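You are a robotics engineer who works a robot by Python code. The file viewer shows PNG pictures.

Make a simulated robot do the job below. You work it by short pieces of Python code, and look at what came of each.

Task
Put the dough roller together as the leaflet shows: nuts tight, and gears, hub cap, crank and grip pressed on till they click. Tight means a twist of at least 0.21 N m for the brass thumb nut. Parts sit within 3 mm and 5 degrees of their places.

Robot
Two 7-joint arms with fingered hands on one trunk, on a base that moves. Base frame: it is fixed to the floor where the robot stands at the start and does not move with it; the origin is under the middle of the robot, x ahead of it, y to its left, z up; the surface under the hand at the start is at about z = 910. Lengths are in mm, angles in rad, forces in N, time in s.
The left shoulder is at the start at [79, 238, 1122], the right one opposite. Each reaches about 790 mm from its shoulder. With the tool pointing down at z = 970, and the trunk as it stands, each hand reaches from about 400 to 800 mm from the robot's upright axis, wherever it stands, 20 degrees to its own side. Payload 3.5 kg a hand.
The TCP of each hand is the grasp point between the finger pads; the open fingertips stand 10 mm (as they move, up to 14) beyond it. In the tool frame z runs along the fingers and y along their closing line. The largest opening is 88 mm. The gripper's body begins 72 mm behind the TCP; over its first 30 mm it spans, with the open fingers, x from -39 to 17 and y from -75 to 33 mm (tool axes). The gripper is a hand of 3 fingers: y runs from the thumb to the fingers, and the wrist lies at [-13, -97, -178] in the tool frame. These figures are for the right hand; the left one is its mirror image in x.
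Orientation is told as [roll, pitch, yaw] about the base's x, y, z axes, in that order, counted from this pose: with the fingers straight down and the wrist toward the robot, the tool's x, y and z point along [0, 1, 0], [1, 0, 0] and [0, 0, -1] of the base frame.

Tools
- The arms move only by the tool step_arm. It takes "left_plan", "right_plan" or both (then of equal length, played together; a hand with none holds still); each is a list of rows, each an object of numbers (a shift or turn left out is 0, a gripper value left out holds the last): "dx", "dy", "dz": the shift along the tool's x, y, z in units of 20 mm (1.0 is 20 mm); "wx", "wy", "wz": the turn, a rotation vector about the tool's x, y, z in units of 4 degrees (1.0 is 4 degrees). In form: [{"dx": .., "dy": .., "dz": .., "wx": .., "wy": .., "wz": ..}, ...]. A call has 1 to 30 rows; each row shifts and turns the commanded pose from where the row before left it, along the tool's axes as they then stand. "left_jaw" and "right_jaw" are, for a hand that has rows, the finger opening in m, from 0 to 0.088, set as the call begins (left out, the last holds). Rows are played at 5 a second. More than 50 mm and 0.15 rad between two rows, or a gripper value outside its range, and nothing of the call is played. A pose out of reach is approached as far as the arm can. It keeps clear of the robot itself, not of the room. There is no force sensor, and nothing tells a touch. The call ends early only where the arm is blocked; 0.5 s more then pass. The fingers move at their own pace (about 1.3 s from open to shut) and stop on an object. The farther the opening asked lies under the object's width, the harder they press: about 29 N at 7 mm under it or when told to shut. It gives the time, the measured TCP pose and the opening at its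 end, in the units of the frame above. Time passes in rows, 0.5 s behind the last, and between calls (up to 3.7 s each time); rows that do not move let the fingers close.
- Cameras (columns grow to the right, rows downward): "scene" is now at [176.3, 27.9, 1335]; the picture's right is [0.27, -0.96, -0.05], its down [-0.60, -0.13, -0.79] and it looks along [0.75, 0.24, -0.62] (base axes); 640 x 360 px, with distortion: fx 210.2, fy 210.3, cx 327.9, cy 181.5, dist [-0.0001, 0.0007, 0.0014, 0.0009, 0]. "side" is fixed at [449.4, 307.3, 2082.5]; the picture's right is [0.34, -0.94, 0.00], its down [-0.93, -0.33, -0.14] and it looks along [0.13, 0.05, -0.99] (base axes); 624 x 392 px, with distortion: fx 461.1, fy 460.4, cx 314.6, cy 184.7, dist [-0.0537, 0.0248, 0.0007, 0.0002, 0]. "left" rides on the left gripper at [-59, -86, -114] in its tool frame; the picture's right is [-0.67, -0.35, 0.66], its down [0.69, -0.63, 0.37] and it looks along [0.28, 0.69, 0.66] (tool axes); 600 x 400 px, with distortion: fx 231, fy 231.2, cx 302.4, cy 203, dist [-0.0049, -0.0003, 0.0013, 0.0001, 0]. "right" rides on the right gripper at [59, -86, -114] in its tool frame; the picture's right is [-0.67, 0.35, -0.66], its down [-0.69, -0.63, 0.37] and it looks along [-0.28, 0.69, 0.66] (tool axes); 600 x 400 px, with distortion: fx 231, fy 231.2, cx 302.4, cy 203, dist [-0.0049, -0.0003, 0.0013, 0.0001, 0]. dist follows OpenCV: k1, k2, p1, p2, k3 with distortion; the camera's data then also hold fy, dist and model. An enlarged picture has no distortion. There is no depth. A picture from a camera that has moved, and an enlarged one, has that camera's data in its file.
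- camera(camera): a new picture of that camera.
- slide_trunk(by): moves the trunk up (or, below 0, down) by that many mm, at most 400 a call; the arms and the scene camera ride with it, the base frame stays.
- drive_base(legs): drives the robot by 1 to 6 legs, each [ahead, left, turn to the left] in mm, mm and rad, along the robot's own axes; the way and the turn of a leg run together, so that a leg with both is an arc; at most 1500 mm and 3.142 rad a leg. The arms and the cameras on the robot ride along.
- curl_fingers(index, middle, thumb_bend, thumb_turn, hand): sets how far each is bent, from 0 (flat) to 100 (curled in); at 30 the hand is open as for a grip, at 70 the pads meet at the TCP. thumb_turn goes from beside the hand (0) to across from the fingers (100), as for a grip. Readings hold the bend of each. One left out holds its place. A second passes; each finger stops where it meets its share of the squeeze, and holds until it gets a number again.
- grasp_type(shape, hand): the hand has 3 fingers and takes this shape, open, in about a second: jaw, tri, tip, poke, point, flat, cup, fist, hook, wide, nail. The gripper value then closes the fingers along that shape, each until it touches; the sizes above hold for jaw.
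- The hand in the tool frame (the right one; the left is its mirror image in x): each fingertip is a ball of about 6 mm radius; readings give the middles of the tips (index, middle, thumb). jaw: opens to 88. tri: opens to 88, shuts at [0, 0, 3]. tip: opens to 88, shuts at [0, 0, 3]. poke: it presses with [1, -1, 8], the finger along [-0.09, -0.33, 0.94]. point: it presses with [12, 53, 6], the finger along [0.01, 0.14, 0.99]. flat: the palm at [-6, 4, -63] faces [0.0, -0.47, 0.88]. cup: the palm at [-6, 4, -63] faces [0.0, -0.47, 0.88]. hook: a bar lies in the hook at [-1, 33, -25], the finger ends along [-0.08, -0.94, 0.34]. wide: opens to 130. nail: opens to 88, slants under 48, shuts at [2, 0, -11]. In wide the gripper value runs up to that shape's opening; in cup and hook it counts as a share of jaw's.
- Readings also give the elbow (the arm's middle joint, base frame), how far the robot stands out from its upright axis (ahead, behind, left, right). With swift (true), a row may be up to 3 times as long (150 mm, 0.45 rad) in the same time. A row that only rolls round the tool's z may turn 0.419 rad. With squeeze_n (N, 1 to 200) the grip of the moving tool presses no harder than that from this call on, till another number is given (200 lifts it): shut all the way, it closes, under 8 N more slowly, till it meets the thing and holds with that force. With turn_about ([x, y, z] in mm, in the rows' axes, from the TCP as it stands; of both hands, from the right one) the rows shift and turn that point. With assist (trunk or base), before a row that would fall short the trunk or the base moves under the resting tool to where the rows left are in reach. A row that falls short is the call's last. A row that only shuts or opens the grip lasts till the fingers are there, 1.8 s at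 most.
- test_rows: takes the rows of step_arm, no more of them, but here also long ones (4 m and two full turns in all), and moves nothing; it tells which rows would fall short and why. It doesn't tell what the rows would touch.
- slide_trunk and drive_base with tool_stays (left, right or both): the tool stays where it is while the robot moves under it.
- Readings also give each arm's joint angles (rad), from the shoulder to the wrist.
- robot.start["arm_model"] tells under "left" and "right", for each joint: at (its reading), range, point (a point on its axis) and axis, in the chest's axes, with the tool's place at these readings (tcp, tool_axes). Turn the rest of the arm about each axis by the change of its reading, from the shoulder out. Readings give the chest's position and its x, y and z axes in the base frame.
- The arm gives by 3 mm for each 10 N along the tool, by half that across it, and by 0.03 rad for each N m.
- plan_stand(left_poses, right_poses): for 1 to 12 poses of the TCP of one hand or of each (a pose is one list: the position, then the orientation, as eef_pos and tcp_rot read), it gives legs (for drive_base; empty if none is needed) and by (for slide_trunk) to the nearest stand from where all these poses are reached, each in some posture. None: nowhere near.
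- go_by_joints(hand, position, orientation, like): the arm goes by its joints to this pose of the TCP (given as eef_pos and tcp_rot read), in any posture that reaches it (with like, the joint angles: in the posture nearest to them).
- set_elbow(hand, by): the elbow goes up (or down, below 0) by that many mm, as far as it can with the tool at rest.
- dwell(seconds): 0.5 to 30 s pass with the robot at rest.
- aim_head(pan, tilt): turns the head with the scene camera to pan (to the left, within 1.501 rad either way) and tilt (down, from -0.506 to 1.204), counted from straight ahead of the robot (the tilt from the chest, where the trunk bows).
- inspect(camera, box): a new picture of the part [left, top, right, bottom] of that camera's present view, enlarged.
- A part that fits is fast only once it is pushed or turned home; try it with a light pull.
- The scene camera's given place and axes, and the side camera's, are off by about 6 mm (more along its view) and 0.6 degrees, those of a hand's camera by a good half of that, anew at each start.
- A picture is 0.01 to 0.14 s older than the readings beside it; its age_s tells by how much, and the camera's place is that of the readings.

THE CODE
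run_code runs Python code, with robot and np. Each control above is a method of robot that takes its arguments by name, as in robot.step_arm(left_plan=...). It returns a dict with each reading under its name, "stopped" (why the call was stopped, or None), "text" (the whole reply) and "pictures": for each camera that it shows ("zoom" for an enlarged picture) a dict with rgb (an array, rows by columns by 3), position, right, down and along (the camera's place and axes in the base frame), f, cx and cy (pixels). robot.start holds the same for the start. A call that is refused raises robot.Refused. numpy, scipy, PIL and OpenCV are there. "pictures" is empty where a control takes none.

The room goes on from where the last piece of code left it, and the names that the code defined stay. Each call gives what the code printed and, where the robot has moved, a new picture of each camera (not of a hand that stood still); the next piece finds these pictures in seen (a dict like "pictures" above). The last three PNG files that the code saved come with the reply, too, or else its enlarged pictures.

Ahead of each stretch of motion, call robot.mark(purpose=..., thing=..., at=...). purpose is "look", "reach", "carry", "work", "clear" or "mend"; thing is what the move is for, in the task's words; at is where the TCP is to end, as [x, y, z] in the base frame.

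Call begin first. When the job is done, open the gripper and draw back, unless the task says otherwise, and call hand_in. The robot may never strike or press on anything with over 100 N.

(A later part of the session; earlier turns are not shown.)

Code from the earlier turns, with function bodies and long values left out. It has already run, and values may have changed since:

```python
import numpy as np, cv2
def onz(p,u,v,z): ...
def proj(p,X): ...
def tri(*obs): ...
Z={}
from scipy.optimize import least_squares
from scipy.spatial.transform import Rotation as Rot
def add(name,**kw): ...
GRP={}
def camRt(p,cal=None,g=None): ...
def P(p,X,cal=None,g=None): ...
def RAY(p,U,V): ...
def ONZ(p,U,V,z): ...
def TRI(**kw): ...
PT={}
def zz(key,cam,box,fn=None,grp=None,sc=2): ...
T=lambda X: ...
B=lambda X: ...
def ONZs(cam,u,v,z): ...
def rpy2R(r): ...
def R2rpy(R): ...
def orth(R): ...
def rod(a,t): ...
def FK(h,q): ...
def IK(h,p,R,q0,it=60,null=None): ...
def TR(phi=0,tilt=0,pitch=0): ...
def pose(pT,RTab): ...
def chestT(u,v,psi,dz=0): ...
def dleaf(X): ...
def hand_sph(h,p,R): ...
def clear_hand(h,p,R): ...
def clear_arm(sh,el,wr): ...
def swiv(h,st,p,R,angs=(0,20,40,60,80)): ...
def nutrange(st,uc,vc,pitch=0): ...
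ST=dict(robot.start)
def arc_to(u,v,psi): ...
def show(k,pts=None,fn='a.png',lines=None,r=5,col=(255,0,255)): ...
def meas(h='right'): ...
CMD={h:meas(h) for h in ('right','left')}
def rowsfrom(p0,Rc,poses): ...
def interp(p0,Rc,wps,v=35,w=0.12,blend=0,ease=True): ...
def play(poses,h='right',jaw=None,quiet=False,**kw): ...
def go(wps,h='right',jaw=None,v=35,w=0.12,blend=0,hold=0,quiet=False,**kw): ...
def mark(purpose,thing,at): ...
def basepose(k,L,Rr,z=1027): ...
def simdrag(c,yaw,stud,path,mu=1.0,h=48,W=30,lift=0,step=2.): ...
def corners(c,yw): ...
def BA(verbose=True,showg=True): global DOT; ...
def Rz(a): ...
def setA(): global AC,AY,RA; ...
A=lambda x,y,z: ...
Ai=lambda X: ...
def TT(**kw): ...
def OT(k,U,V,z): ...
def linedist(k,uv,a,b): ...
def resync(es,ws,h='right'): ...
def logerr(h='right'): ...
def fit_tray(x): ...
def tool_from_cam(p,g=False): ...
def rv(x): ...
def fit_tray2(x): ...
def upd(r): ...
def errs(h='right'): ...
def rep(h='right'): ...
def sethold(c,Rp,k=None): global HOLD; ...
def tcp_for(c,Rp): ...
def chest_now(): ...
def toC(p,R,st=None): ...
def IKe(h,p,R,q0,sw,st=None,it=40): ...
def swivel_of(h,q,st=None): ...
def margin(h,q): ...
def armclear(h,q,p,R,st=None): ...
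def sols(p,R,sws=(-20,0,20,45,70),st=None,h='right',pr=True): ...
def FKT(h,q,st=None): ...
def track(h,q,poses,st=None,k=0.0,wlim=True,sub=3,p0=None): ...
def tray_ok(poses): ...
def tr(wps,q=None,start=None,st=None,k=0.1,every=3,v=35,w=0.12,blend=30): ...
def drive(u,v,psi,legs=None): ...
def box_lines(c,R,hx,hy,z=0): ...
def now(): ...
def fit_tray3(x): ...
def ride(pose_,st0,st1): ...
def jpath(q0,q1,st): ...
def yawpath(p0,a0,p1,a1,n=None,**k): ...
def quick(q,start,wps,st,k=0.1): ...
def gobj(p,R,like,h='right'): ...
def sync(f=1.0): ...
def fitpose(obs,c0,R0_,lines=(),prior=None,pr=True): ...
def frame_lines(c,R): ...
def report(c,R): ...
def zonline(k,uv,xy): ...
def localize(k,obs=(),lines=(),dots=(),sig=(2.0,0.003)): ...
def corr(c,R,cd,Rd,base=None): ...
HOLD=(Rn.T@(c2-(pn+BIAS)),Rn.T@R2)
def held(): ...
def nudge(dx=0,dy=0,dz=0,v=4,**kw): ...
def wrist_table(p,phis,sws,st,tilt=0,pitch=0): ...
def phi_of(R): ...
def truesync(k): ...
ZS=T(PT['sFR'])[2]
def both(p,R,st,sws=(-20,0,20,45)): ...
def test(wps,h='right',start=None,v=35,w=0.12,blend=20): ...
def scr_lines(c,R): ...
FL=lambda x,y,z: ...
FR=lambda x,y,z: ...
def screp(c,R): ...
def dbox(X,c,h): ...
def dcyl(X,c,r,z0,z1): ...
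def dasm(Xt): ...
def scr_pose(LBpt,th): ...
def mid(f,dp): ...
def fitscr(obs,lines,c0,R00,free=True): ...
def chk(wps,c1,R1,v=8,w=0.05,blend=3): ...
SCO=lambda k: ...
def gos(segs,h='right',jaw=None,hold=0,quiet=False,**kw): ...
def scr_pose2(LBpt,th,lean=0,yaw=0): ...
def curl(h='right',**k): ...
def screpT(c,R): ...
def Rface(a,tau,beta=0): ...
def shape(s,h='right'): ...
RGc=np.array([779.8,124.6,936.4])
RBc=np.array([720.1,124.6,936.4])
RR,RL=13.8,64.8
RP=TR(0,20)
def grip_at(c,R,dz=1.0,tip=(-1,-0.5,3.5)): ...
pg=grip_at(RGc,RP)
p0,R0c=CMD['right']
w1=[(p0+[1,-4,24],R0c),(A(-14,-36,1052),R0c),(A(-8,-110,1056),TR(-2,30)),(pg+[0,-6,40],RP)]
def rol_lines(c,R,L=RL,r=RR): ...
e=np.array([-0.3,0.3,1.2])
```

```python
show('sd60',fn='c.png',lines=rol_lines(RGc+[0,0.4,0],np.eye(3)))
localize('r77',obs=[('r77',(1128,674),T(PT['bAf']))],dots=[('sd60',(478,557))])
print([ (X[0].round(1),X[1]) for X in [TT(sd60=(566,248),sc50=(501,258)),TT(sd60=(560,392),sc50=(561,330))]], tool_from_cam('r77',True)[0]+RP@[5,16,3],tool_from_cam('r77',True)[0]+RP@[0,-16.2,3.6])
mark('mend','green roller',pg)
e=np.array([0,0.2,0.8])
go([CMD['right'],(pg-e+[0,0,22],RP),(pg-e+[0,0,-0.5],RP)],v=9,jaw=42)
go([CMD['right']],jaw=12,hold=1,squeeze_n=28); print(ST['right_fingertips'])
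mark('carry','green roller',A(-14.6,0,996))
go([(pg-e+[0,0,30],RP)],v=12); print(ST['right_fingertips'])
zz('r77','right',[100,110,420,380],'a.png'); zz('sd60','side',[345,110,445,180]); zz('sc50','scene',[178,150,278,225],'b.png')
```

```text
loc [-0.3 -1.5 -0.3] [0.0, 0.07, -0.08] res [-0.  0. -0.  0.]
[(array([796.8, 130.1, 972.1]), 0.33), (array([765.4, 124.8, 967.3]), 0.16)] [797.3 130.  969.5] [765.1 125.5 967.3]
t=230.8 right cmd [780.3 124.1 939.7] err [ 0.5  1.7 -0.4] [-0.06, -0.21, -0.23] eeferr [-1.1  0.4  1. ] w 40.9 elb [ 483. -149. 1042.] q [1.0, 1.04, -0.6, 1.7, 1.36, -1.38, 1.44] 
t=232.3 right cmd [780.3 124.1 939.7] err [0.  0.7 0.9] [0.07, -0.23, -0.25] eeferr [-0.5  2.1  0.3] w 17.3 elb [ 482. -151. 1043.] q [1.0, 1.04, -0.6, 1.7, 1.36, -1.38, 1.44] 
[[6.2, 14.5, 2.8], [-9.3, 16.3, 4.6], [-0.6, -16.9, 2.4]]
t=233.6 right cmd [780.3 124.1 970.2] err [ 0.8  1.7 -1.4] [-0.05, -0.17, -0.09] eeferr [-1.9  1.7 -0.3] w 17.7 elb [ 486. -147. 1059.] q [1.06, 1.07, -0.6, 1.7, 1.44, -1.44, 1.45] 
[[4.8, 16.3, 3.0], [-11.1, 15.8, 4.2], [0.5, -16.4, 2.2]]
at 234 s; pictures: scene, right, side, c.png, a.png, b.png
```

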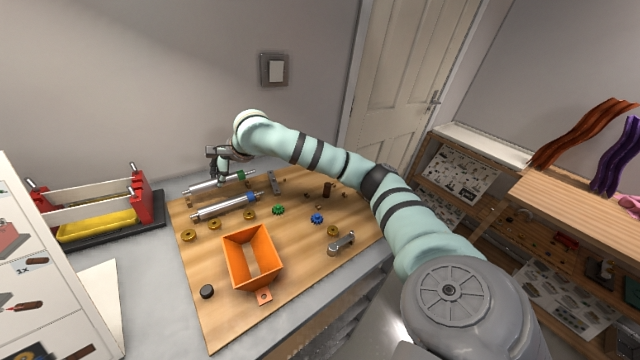

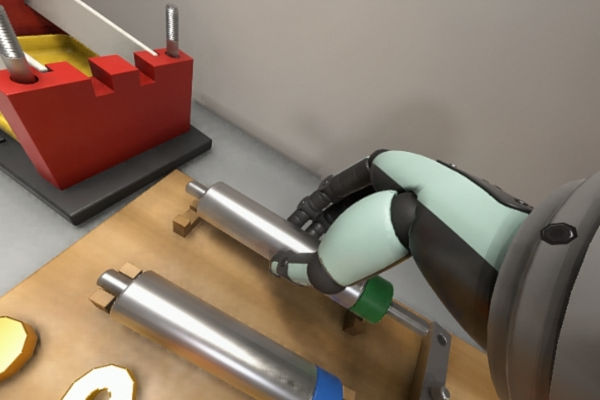

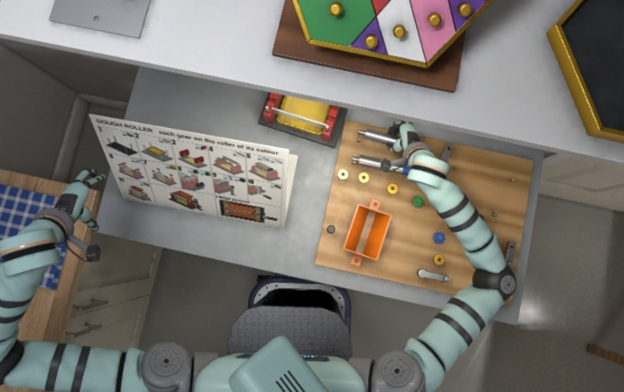

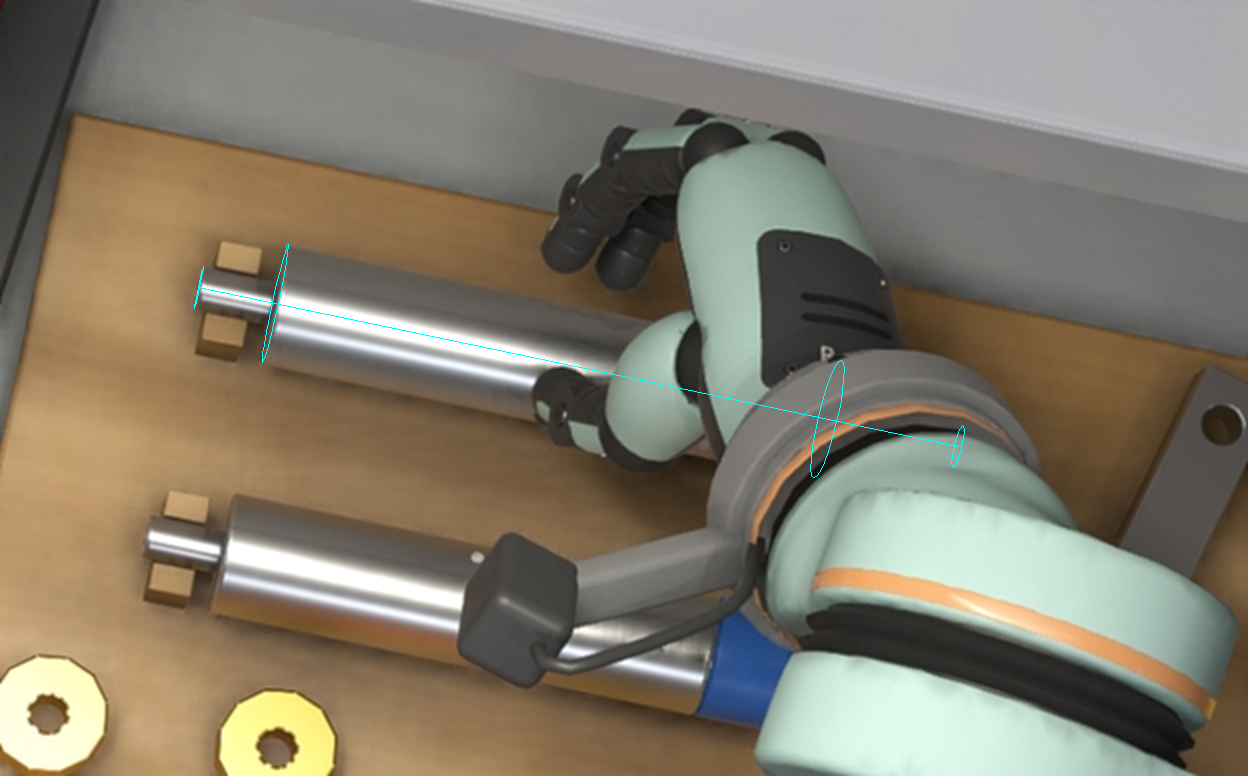

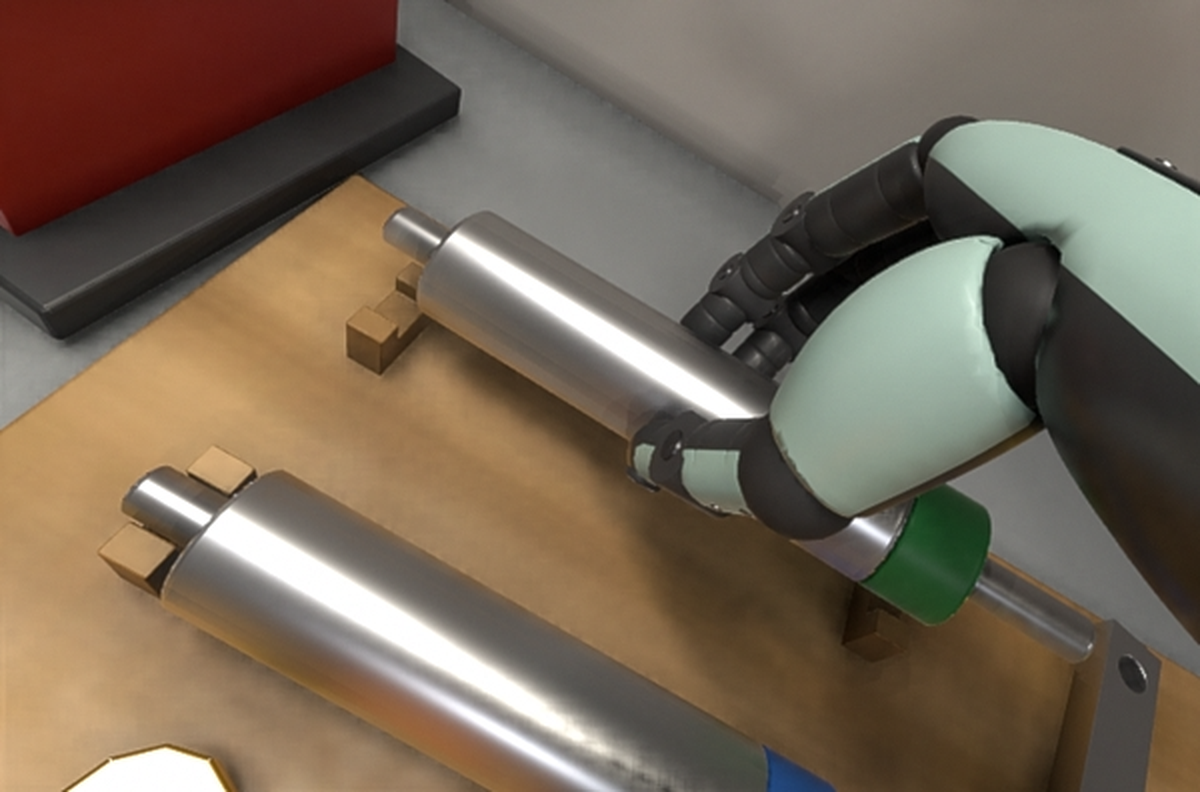

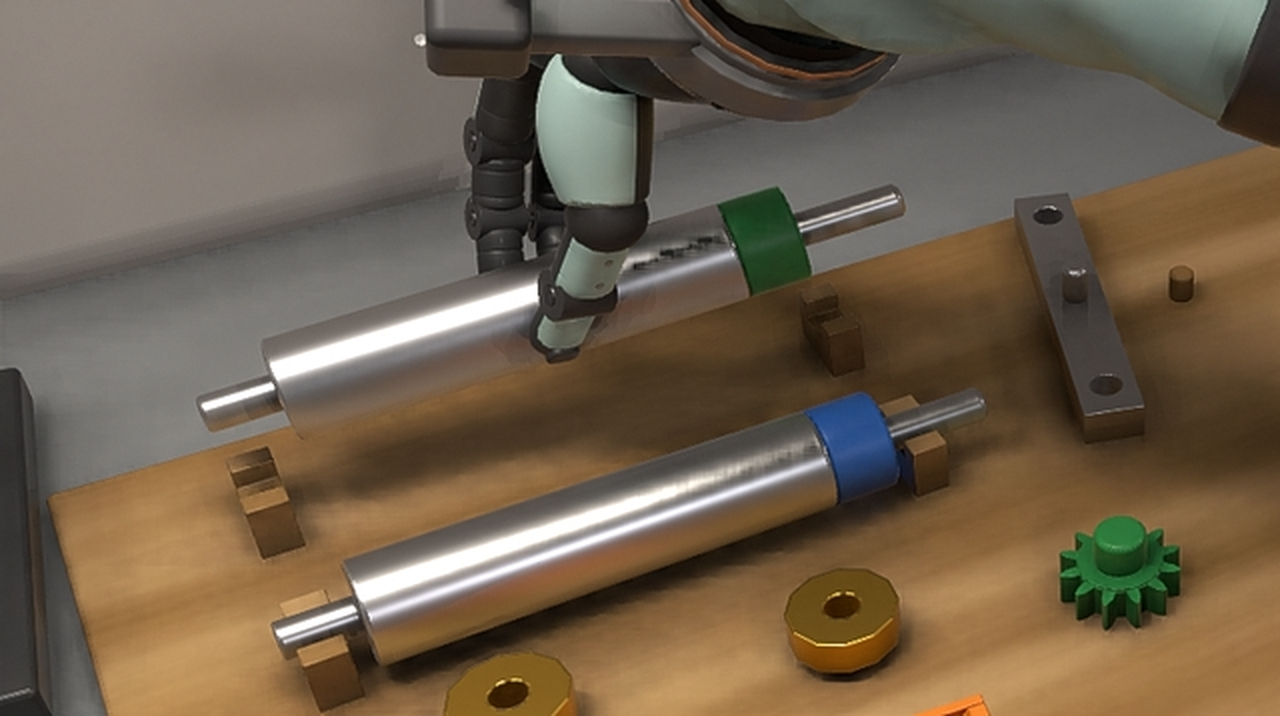

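```python
def rayT(k,uv):
    o,d=RAY(k,*uv); return T(o),T(d)/np.linalg.norm(d)
def fitcyl(c0,R00,sil=(),rim=(),pts=(),pr=True):
    "sil:(pic,uv,r) ; rim:(pic,uv,y,r) ; pts:(pic,uv,y); axis = local y. residuals in mm"
    def f(x):
        c=x[:3]; R=R00@rv([x[3],0,x[4]]); a=R[:,1]; r=[]
        for k,uv,rr in sil:
            o,d=rayT(k,uv); n=np.cross(d,a); r.append(abs((c-o)@n)/np.linalg.norm(n)-rr)
        for k,uv,y,rr in rim:
            o,d=rayT(k,uv); th=np.linspace(0,2*np.pi,721); X=c+y*a+rr*(np.outer(np.cos(th),R[:,0])+np.outer(np.sin(th),R[:,2]))-o
            D=np.linalg.norm(X-np.outer(X@d,d),axis=1); r.append(D.min())
        for k,uv,y in pts:
            o,d=rayT(k,uv); X=c+y*a-o; r+=list(X-(X@d)*d)
        return np.array(r)
    s=least_squares(f,np.r_[c0,0,0],diff_step=None,x_scale=1,jac='3-point')
    if pr: print('cyl',s.x.round(2),'res',s.fun.round(1))
    return s.x[:3],R00@rv([s.x[3],0,s.x[4]])
zz('sd60','side',[345,110,445,180],'a.png')
localize('r77',obs=[('r77',(1132,672),T(PT['bAf'])),('r77',(398,59),FR(55.5,-8.8,-70))],dots=[('sd60',(478,557))])
localize('sc50',obs=[('sc50',(1047,215),T(PT['bAf'])),('sc50',(1106,384),T(PT['bAn'])),('sc50',(841,605),T(PT['n3'])),('sc50',(509,692),T(PT['n2']))])
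c1,R1=fitcyl(RGc+[0,0,30],np.eye(3),sil=[('r77',(600,272),RR),('r77',(520,377),RR),('r77',(830,565),RR),('sc50',(400,299),RR),('sc50',(420,402),RR),('sc50',(680,214),RR),('sc50',(700,311),RR)],pts=[('sc50',(206,415),RL+18),('sc50',(899,199),-RL-30.5)],rim=[('r77',(432,255),RL,RR),('r77',(984,562),-RL,RR),('r77',(1090,650),-RL-30.5,4.85),('r77',(388,218),RL+18,4.85)])
sethold(c1,R1,'r77'); print(HOLD[0],tool_from_cam('r77',True)[0])
show('r77',fn='b.png',lines=rol_lines(c1,R1)); show('sd60',fn='a.png',lines=rol_lines(c1,R1))
p,R=tool_from_cam('r77',True)
for n,x in zip('IMT',ST['right_fingertips']): print(n,(R1.T@(p+R@x-c1)).round(1))
```

```text
loc [ 0.2 -1.5  0.9] [0.04, 0.29, 0.04] res [ 0.  1. -1.  0. -1.  1.]
loc [-1.1  0.8  0.6] [-0.04, 0.0, 0.03] res [ 1. -0. -1. -1.  1. -0. -1.  1.]
cyl [777.9 123.1 966.3  -4.2  -2.5] res [ 1.7 -0.5  0.2 -0.6  0.1 -0.1 -0.2  1.5  0.3  0.7  1.6  0.4 -0.1  0.6  0.1 -0.1  0.2]
[-2.3 -2.7  2.4] [780.6 124.5 969.4]
I [18.7  7.5  2.3]
M [18.8 -6.5 -5.3]
T [-13.8   1.9   1.3]
at 234 s; pictures: b.png, a.png
```

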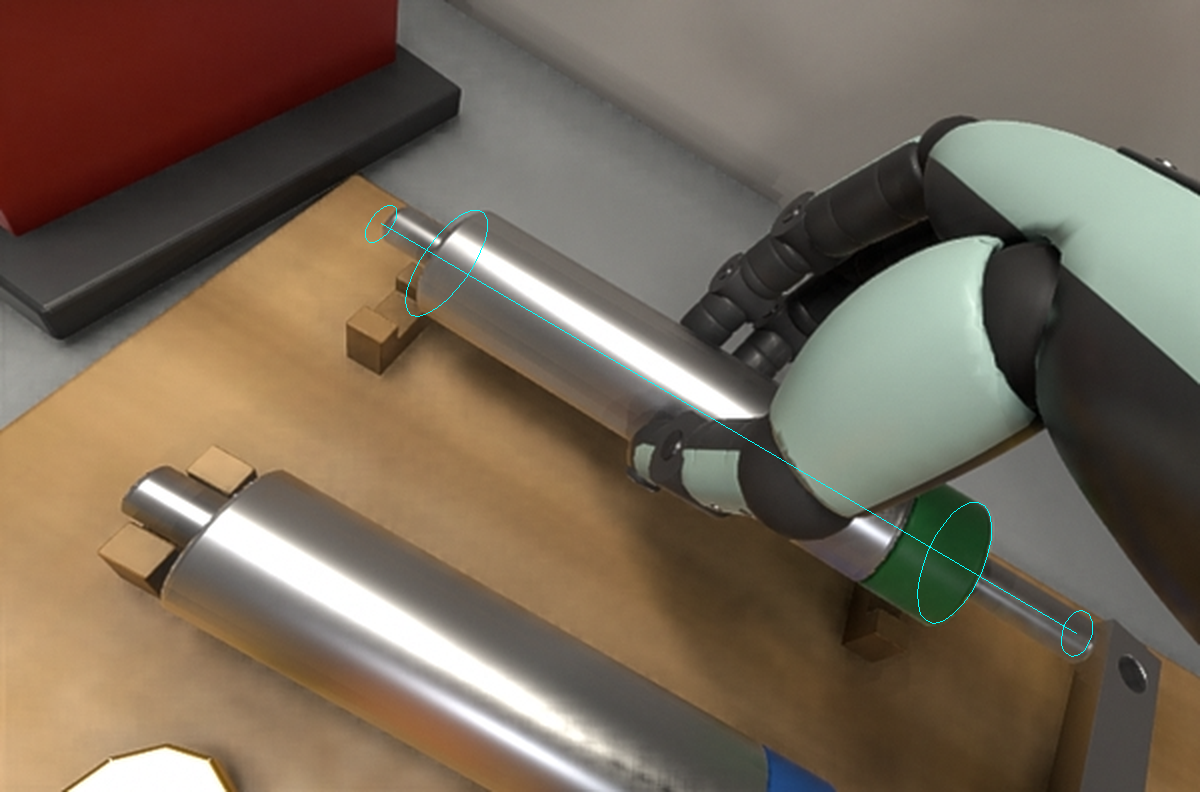

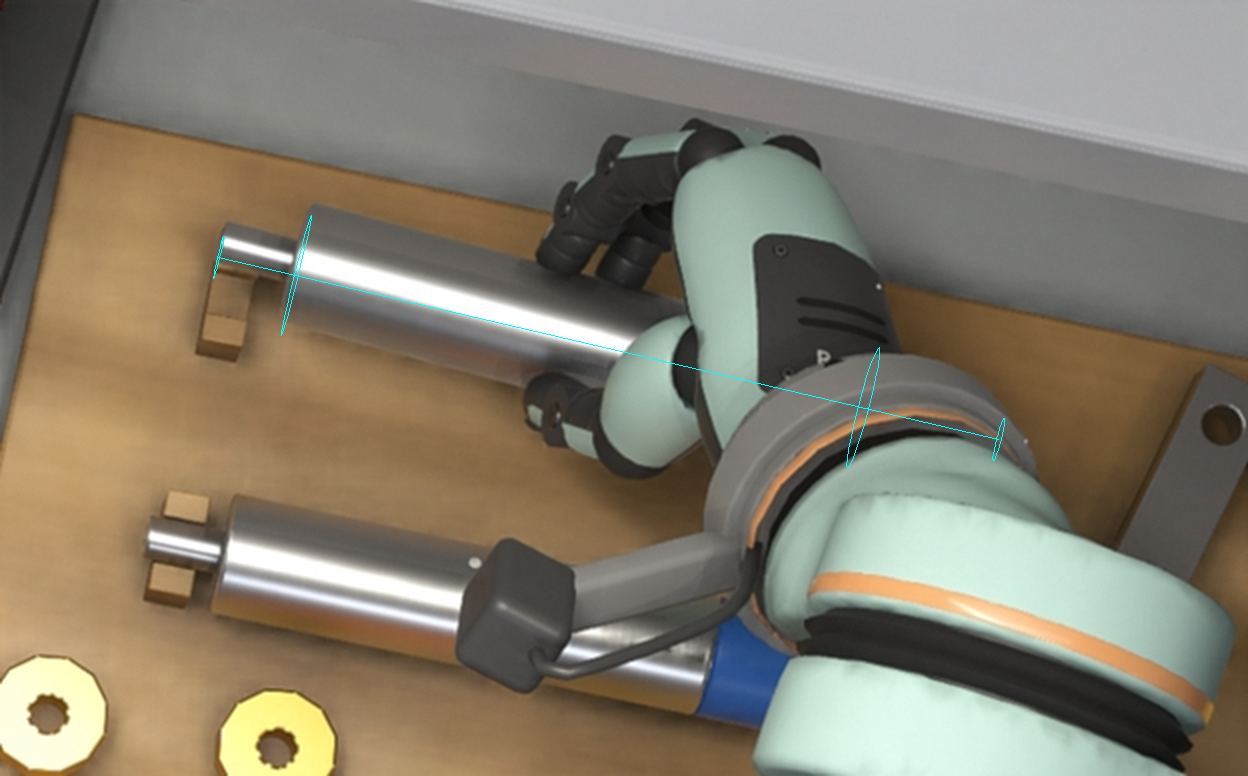

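```python
def fitcyl(c0,R00,sil=(),rim=(),pts=(),pr=True):
    "sil:(pic,uv,r) ; rim:(pic,uv,y,r) ; pts:(pic,uv,y); axis = local y. residuals in mm"
    S=[(rayT(k,uv),rr) for k,uv,rr in sil]; M=[(rayT(k,uv),y,rr) for k,uv,y,rr in rim]; Q=[(rayT(k,uv),y) for k,uv,y in pts]
    th=np.linspace(0,2*np.pi,1441); cs_,sn_=np.cos(th),np.sin(th)
    def f(x):
        c=x[:3]; R=R00@rv([x[3],0,x[4]]); a=R[:,1]; r=[]
        for (o,d),rr in S:
            n=np.cross(d,a); r.append(abs((c-o)@n)/np.linalg.norm(n)-rr)
        for (o,d),y,rr in M:
            C=c+y*a; X=C+rr*(np.outer(cs_,R[:,0])+np.outer(sn_,R[:,2]))-o
            D=np.linalg.norm(X-np.outer(X@d,d),axis=1); t=((C-o)@a)/(d@a); r.append(D.min()*np.sign(np.linalg.norm(o+t*d-C)-rr))
        for (o,d),y in Q:
            X=c+y*a-o; r+=list(X-(X@d)*d)
        return np.array(r)
    def jac(x): return np.array([(f(x+0.2*e)-f(x-0.2*e))/0.4 for e in np.eye(5)]).T
    s=least_squares(f,np.r_[c0,0,0],jac=jac)
    if pr: print('cyl',s.x.round(2).tolist(),'res',s.fun.round(1))
    return s.x[:3],R00@rv([s.x[3],0,s.x[4]])
localize('r77',obs=[('r77',(1132,672),T(PT['bAf'])),('r77',(398,59),FR(55.5,-8.8,-70)),('r77',(14,236),FR(-55.5,-8.8,-70))],dots=[('sd60',(474,563))])
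c1,R1=fitcyl(RGc+[0,0,30],np.eye(3),sil=[('r77',(600,278),RR),('r77',(520,377),RR),('r77',(830,565),RR),('sc50',(400,299),RR),('sc50',(420,402),RR),('sc50',(680,214),RR),('sc50',(700,311),RR),('sd60',(330,208),RR),('sd60',(520,252),RR),('sd60',(310,335),RR),('sd60',(500,381),RR)],pts=[('sc50',(206,415),RL+18),('sc50',(899,199),-RL-30.5),('sd60',(221,244),RL+18)],rim=[('r77',(432,255),RL,RR),('r77',(984,562),-RL,RR),('r77',(1090,650),-RL-30.5,4.85),('r77',(388,218),RL+18,4.85),('sd60',(299,265),RL,RR)])
sethold(c1,R1,'r77'); print(HOLD[0],tool_from_cam('r77',True)[0]-CMD['right'][0])
p,R=tool_from_cam('r77',True)
for n,x in zip('IMT',ST['right_fingertips']): print(n,(R1.T@(p+R@x-c1)).round(1))
show('r77',fn='b.png',lines=rol_lines(c1,R1))
# set-down: roll the hand about the roller's axis by gamma
def rol_target(x,y,z,gam):
    return A(x,y,z),RA@rv([0,gam,0])
pf,Rf=tcp_for(*rol_target(-14.6,-0.2,1018,19)); print(pf,np.degrees(Rot.from_matrix(RA.T@Rf@TR(0,0).T).as_rotvec()))
e=np.array([0.3,1.5,-0.5])
w2=[(np.array([785,140,1010.]),tcp_for(*rol_target(0,0,0,8))[1]),(tcp_for(*rol_target(-8,-175,1030,15))[0],tcp_for(*rol_target(0,0,0,15))[1]),(tcp_for(*rol_target(-8,-20,1030,19))[0]-e,Rf),(pf-e,Rf)]
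test(w2,v=25,blend=10)
th=np.linspace(0,2*np.pi,12,endpoint=False)
RPT=np.array([(r*np.cos(t),y,r*np.sin(t)) for t in th for y,r in [(y,RR) for y in np.linspace(-RL,RL,27)]+[(y,4.85) for y in list(np.linspace(RL,RL+18,4))+list(np.linspace(-RL-30.5,-RL,7))]])
for p,R in interp(*CMD['right'],w2,v=25,blend=10):
    c=p+R@HOLD[0];Rs=R@HOLD[1]; fr,st=dasm(c+RPT@Rs.T); X,r=hand_sph('right',p,R); f2,s2=dasm(X); tips=np.array([p+R@x for x in [(5,17,3),(-9,17,3),(0,-17,2),(0,-28,-18)]]); f3,s3=dasm(tips)
    print(p.round(0),'rol',fr.min().round(1),st.min().round(1),'hand',(np.minimum(f2,s2)-r).min().round(0),(np.minimum(f3,s3)-7).min().round(0),round(clear_hand('right',p,R)))
```

```text
loc [-0.6 -1.1  0.3] [0.03, -0.05, -0.12] res [ 0.  0. -3.  2.  1. -2. -0. -1.]
cyl [779.39, 123.44, 964.74, -5.91, -4.33] res [ 0.1  0.5  0.4 -0.  -0.3  0.1 -0.4  0.2  1.2  0.9  0.2 -0.3  0.2  0.1 -0.4 -0.6  0.  -0.2  0.   0.2  0.   0.2 -0.1 -0.  -0. ]
[-2.7 -1.2  3.8] [ 0.3  0.6 -1. ]
I [17.   7.7  4.2]
M [17.5 -6.1 -3.9]
T [-15.3   1.1   2.8]
[ 803.5  355.  1022. ] [26.3 19.2 -0.2]
12 rows: every row is in reach | hand clr 60
    k 0.0 e0.00 st0.13 c61 [1.6, 0.4, -0.8, 0.8, 1.6, -1.6, 1.6]
    k 0.1 e0.00 st0.13 c61 [1.6, 0.4, -0.8, 0.8, 1.7, -1.6, 1.6]
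    k 0.3 e0.00 st0.14 c61 [1.6, 0.4, -0.8, 0.8, 1.7, -1.6, 1.6]
[782. 129. 981.] rol 60.7 71.1 hand 135.0 128.0 99
[ 784.  138. 1004.] rol 51.1 63.0 hand 131.0 119.0 93
[ 787.  155. 1019.] rol 35.6 48.4 hand 118.0 103.0 87
[ 791.  176. 1031.] rol 27.5 33.9 hand 99.0 85.0 80
[ 793.  199. 1034.] rol 20.3 23.8 hand 77.0 64.0 76
[ 796.  224. 1034.] rol 19.1 18.6 hand 54.0 44.0 73
[ 799.  248. 1034.] rol 19.2 18.6 hand 33.0 28.0 70
[ 801.  272. 1034.] rol 19.2 18.6 hand 17.0 14.0 67
[ 804.  296. 1034.] rol 19.3 18.5 hand 12.0 18.0 63
[ 806.  321. 1034.] rol 19.3 18.4 hand 23.0 31.0 60
[ 805.  343. 1029.] rol 13.4 15.1 hand 33.0 47.0 61
[ 803.  353. 1023.] rol 7.4 13.9 hand 33.0 55.0 63
at 234 s; pictures: scene, side, b.png
```

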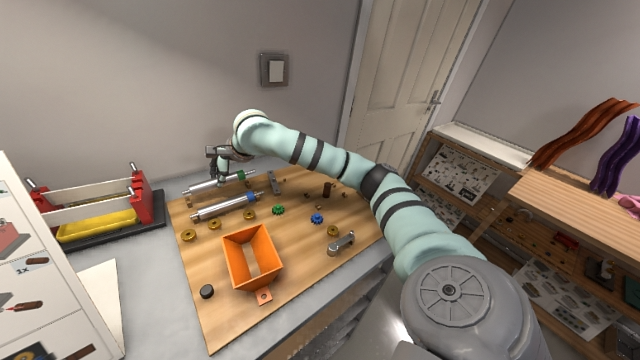

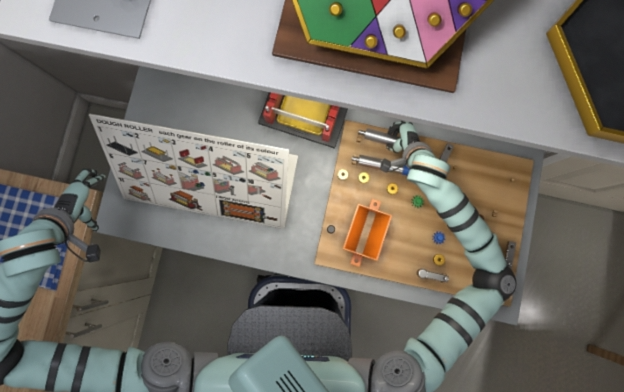

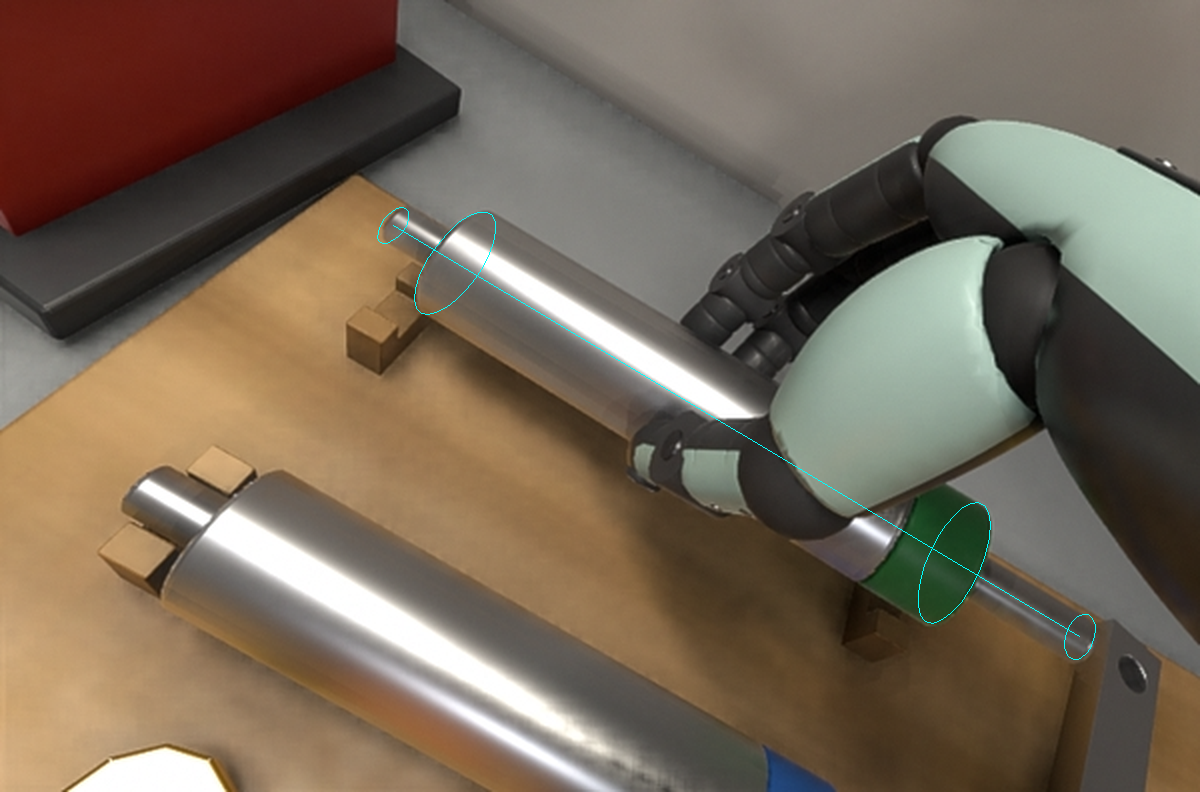

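```python
go(w2[:1],v=20); print(ST['right_fingertips'])
zz('r78','right',[100,110,420,380],'a.png')
p,R=tool_from_cam('r78',True); GRP[Z['r78']['grp']]=np.zeros(6); p,R=tool_from_cam('r78',True)
show('r78',fn='a.png',lines=rol_lines(p+R@HOLD[0],R@HOLD[1]))
```

```text
t=234.8 right cmd [ 785.  140. 1010.] err [ 0.   3.  -1.4] [-0.16, -0.2, -0.1] eeferr [-1.2  1.9 -0.6] w 17.7 elb [ 503. -130. 1079.] q [1.18, 1.04, -0.59, 1.58, 1.65, -1.54, 1.52] 
[[4.8, 16.3, 3.0], [-11.1, 15.8, 4.2], [0.5, -16.4, 2.2]]
at 235 s; pictures: scene, right, side, a.png
```

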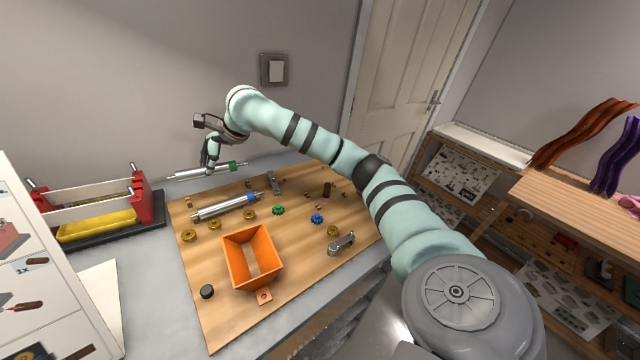

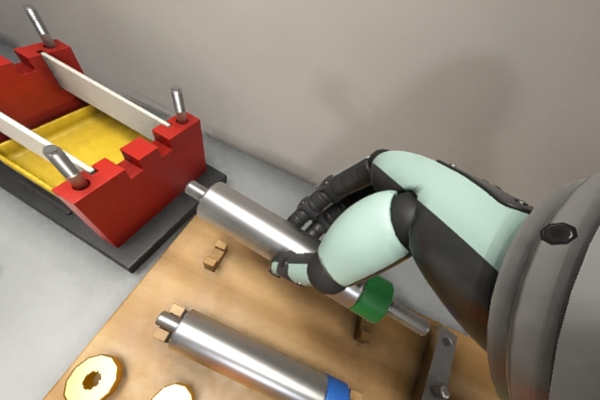

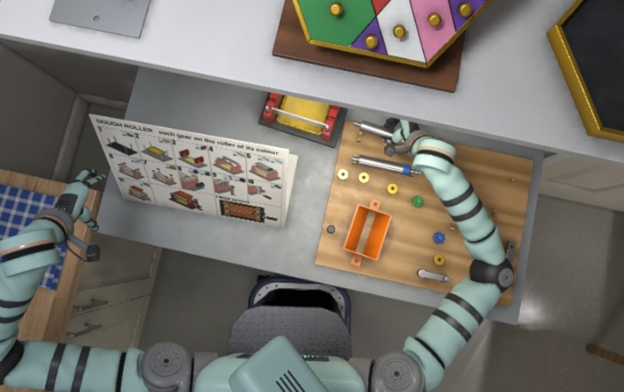

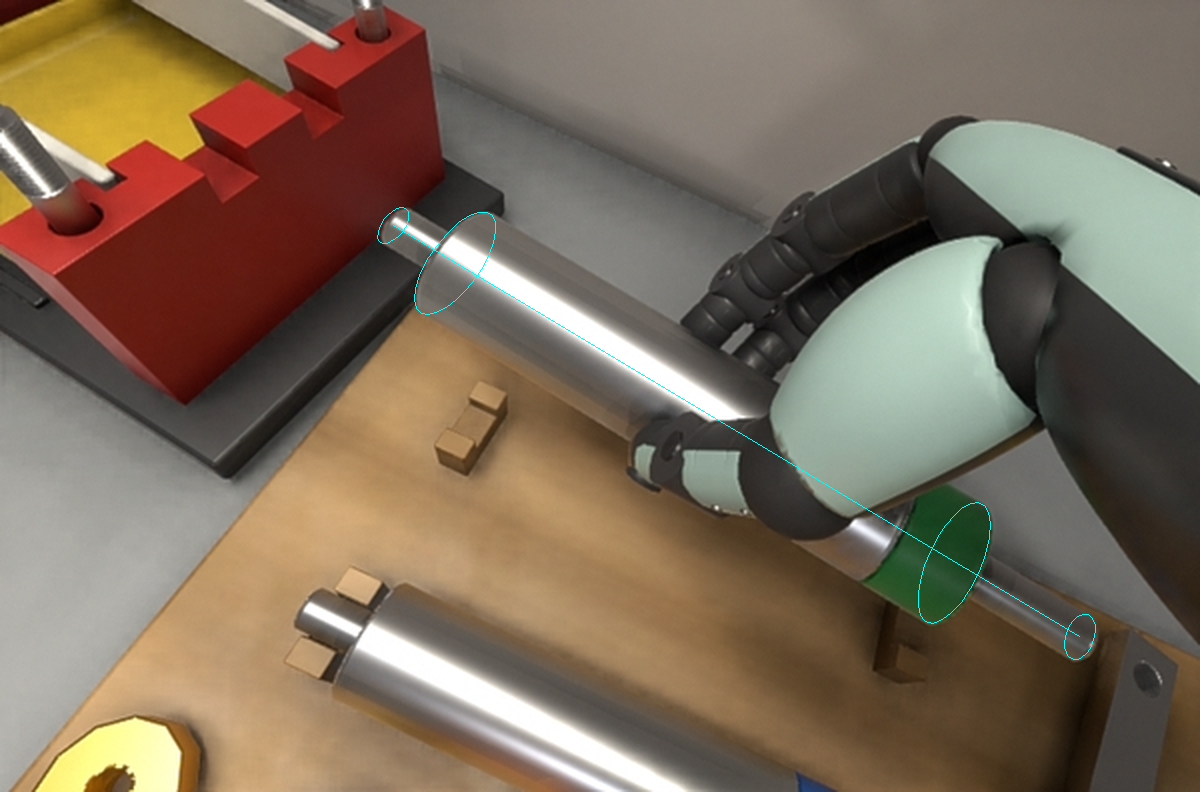

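```python
import inspect as _i
go(w2[1:],v=25,blend=10)
zz('r1','right',[80,110,400,380]); 
c_,R_=now(); cc=c_+R_@HOLD[0]; RR_=R_@HOLD[1]; print(Ai(cc))
show('r1',lines=rol_lines(cc,RR_),fn='a.png')
zz('s1','scene',[15,130,165,230]); show('s1',lines=rol_lines(cc,RR_),fn='b.png')
zz('d1','side',[255,85,345,145]); show('d1',lines=rol_lines(cc,RR_),fn='c.png')
```

```text
t=238.1 right cmd [ 803.2  353.5 1022.5] err [-1.1  2.6 -0.1] [-0.29, -0.38, 0.1] eeferr [-2.2  2.7 -0.2] w 17.2 elb [ 554.   66. 1124.] q [1.62, 0.47, -0.8, 0.92, 1.65, -1.61, 1.61] 
[ -16.1    0.8 1018.4]
at 238 s; pictures: scene, right, side, a.png, b.png, c.png
```

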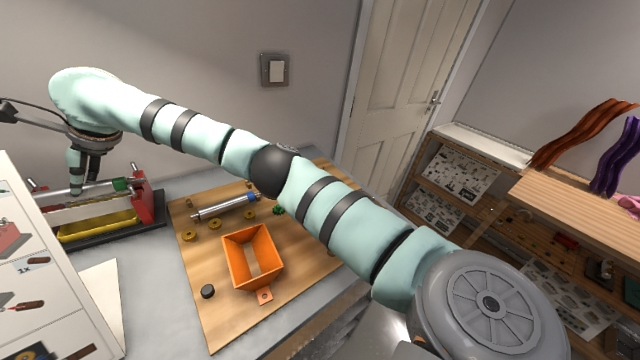

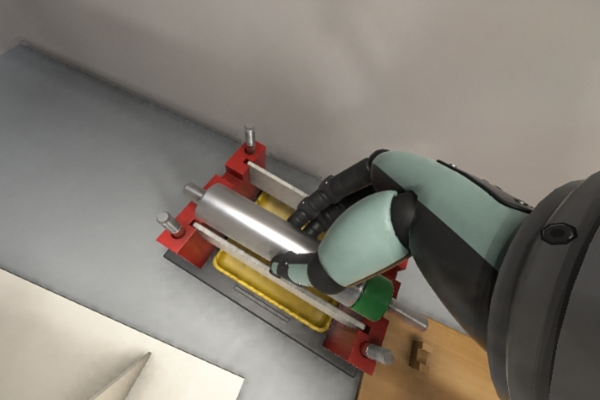

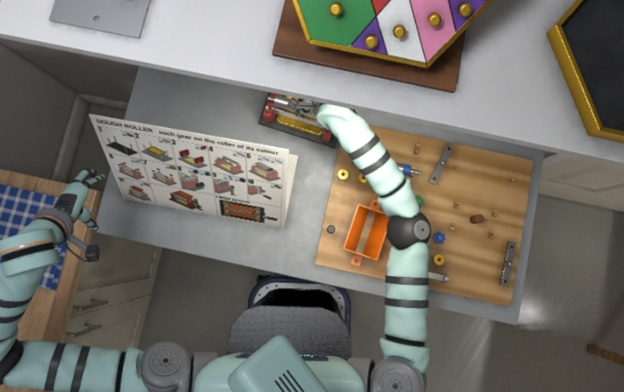

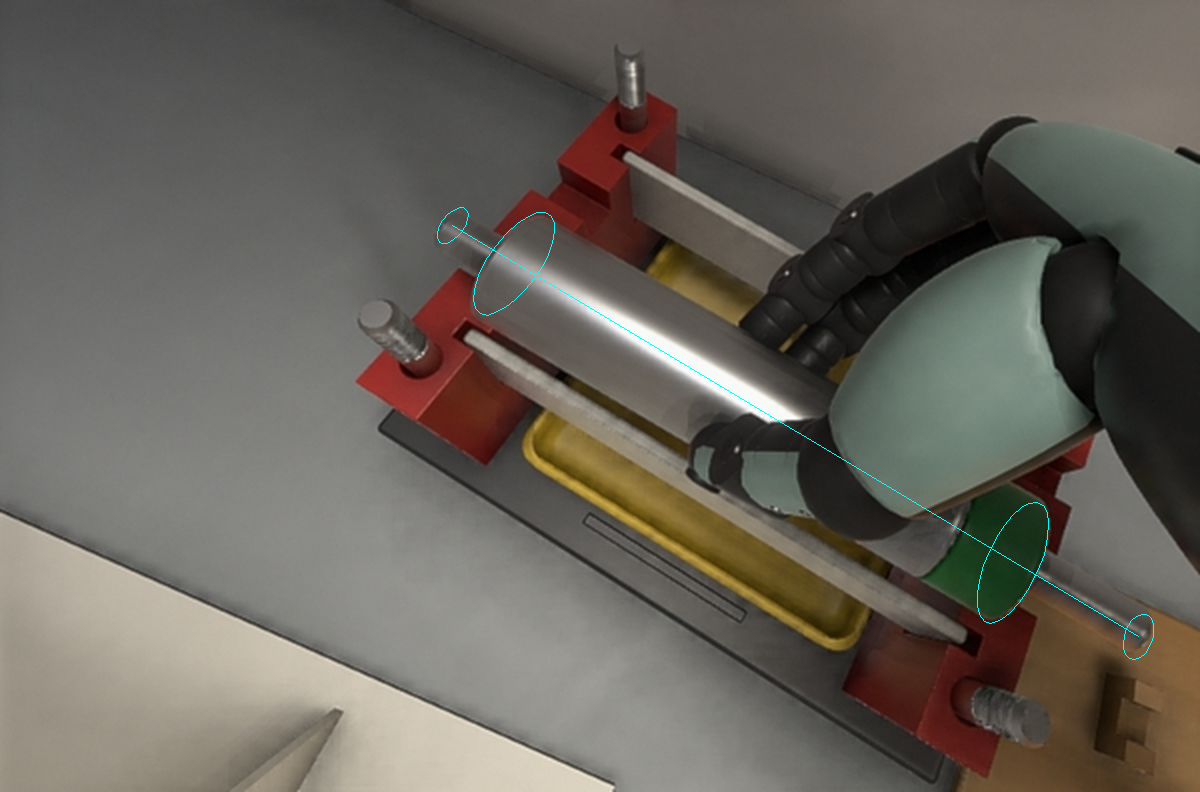

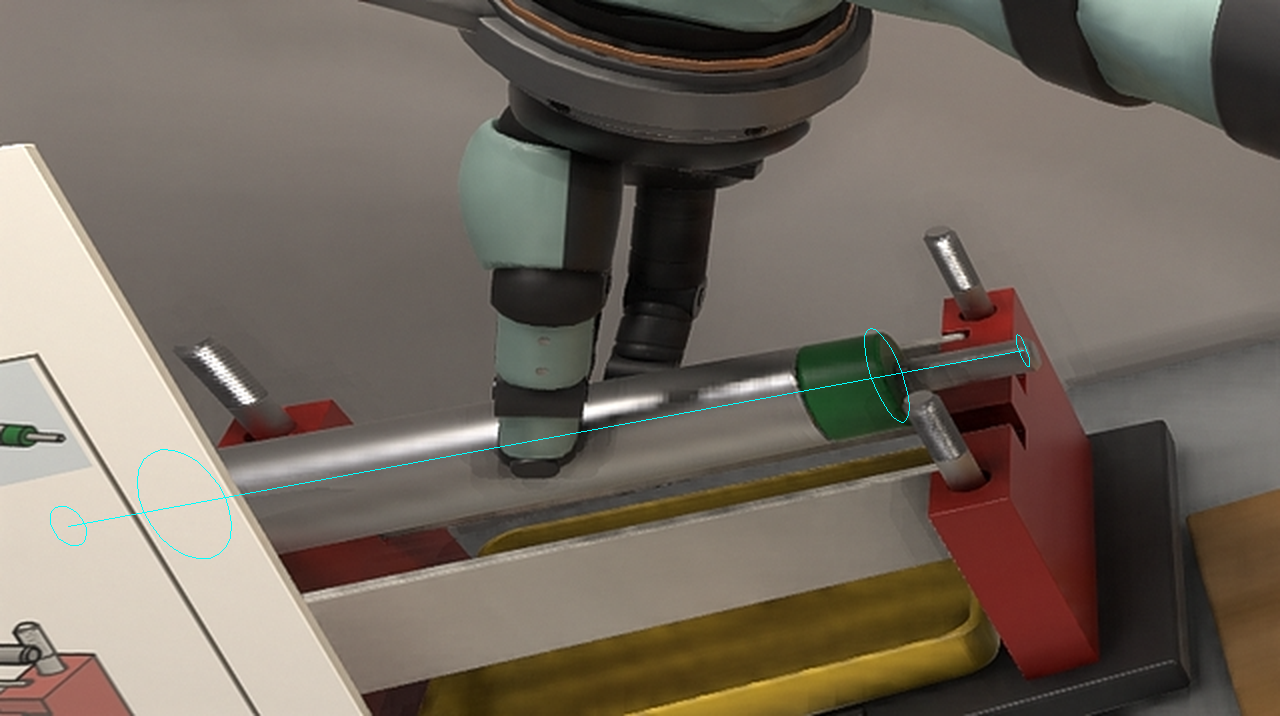

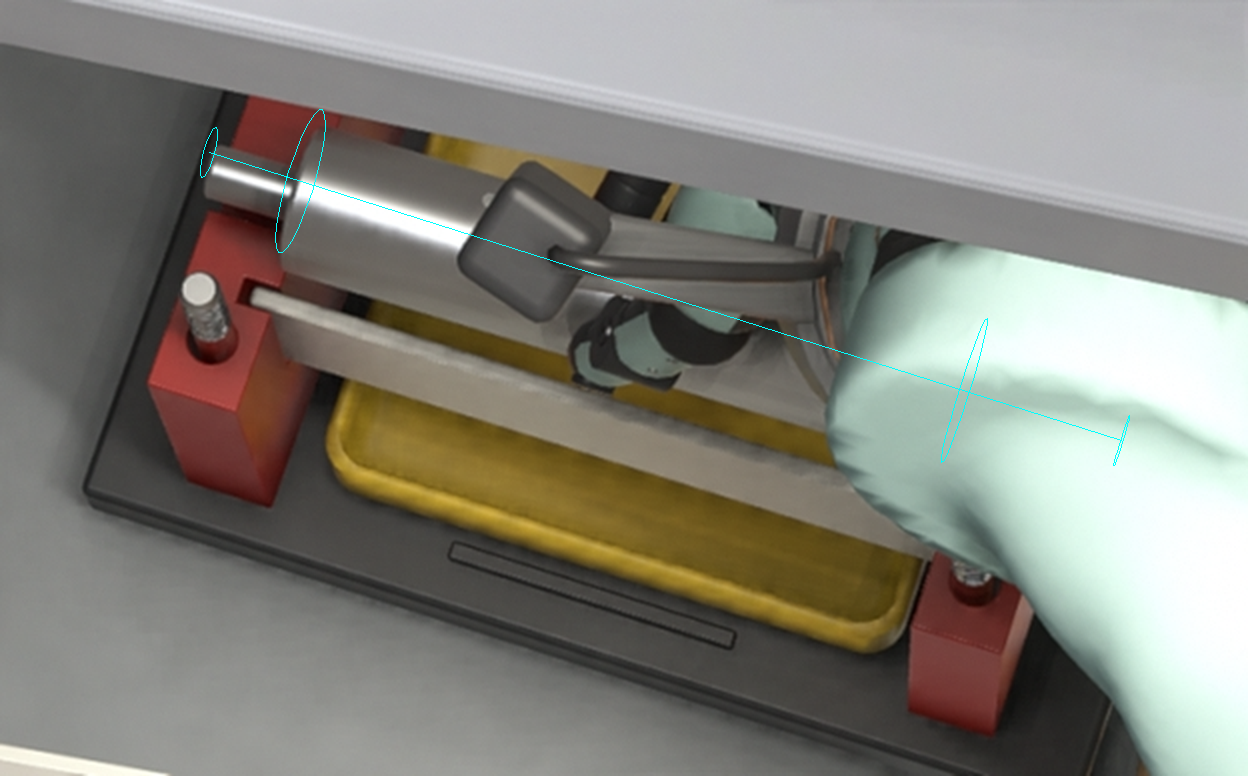

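```python
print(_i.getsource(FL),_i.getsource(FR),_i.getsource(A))
feat={'sFL':A(-44,75,ZS),'sRL':A(44,75,ZS),'sFR':A(-44,-75,ZS),'sRR':A(44,-75,ZS),
'Lfo':FL(-55.5,8.8,0),'Lfi':FL(-55.5,-8.8,0),'Lro':FL(55.5,8.8,0),'Lri':FL(55.5,-8.8,0),
'Rfo':FR(-55.5,-8.8,0),'Rfi':FR(-55.5,8.8,0),'Rro':FR(55.5,-8.8,0),'Rri':FR(55.5,8.8,0)}
show('r1',{k:B(v) for k,v in feat.items()},fn='a.png')
zz('r1a','right',[150,110,290,270]); show('r1a',{k:B(v) for k,v in feat.items()},fn='b.png')
zz('r1b','right',[310,260,440,385]); show('r1b',{k:B(v) for k,v in feat.items()},fn='c.png')
```

```text
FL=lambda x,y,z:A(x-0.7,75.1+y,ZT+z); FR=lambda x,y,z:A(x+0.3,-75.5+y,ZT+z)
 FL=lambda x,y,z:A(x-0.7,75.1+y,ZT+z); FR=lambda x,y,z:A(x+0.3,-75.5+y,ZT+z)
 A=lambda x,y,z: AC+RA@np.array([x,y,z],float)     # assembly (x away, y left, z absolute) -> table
at 238 s; pictures: a.png, b.png, c.png
```

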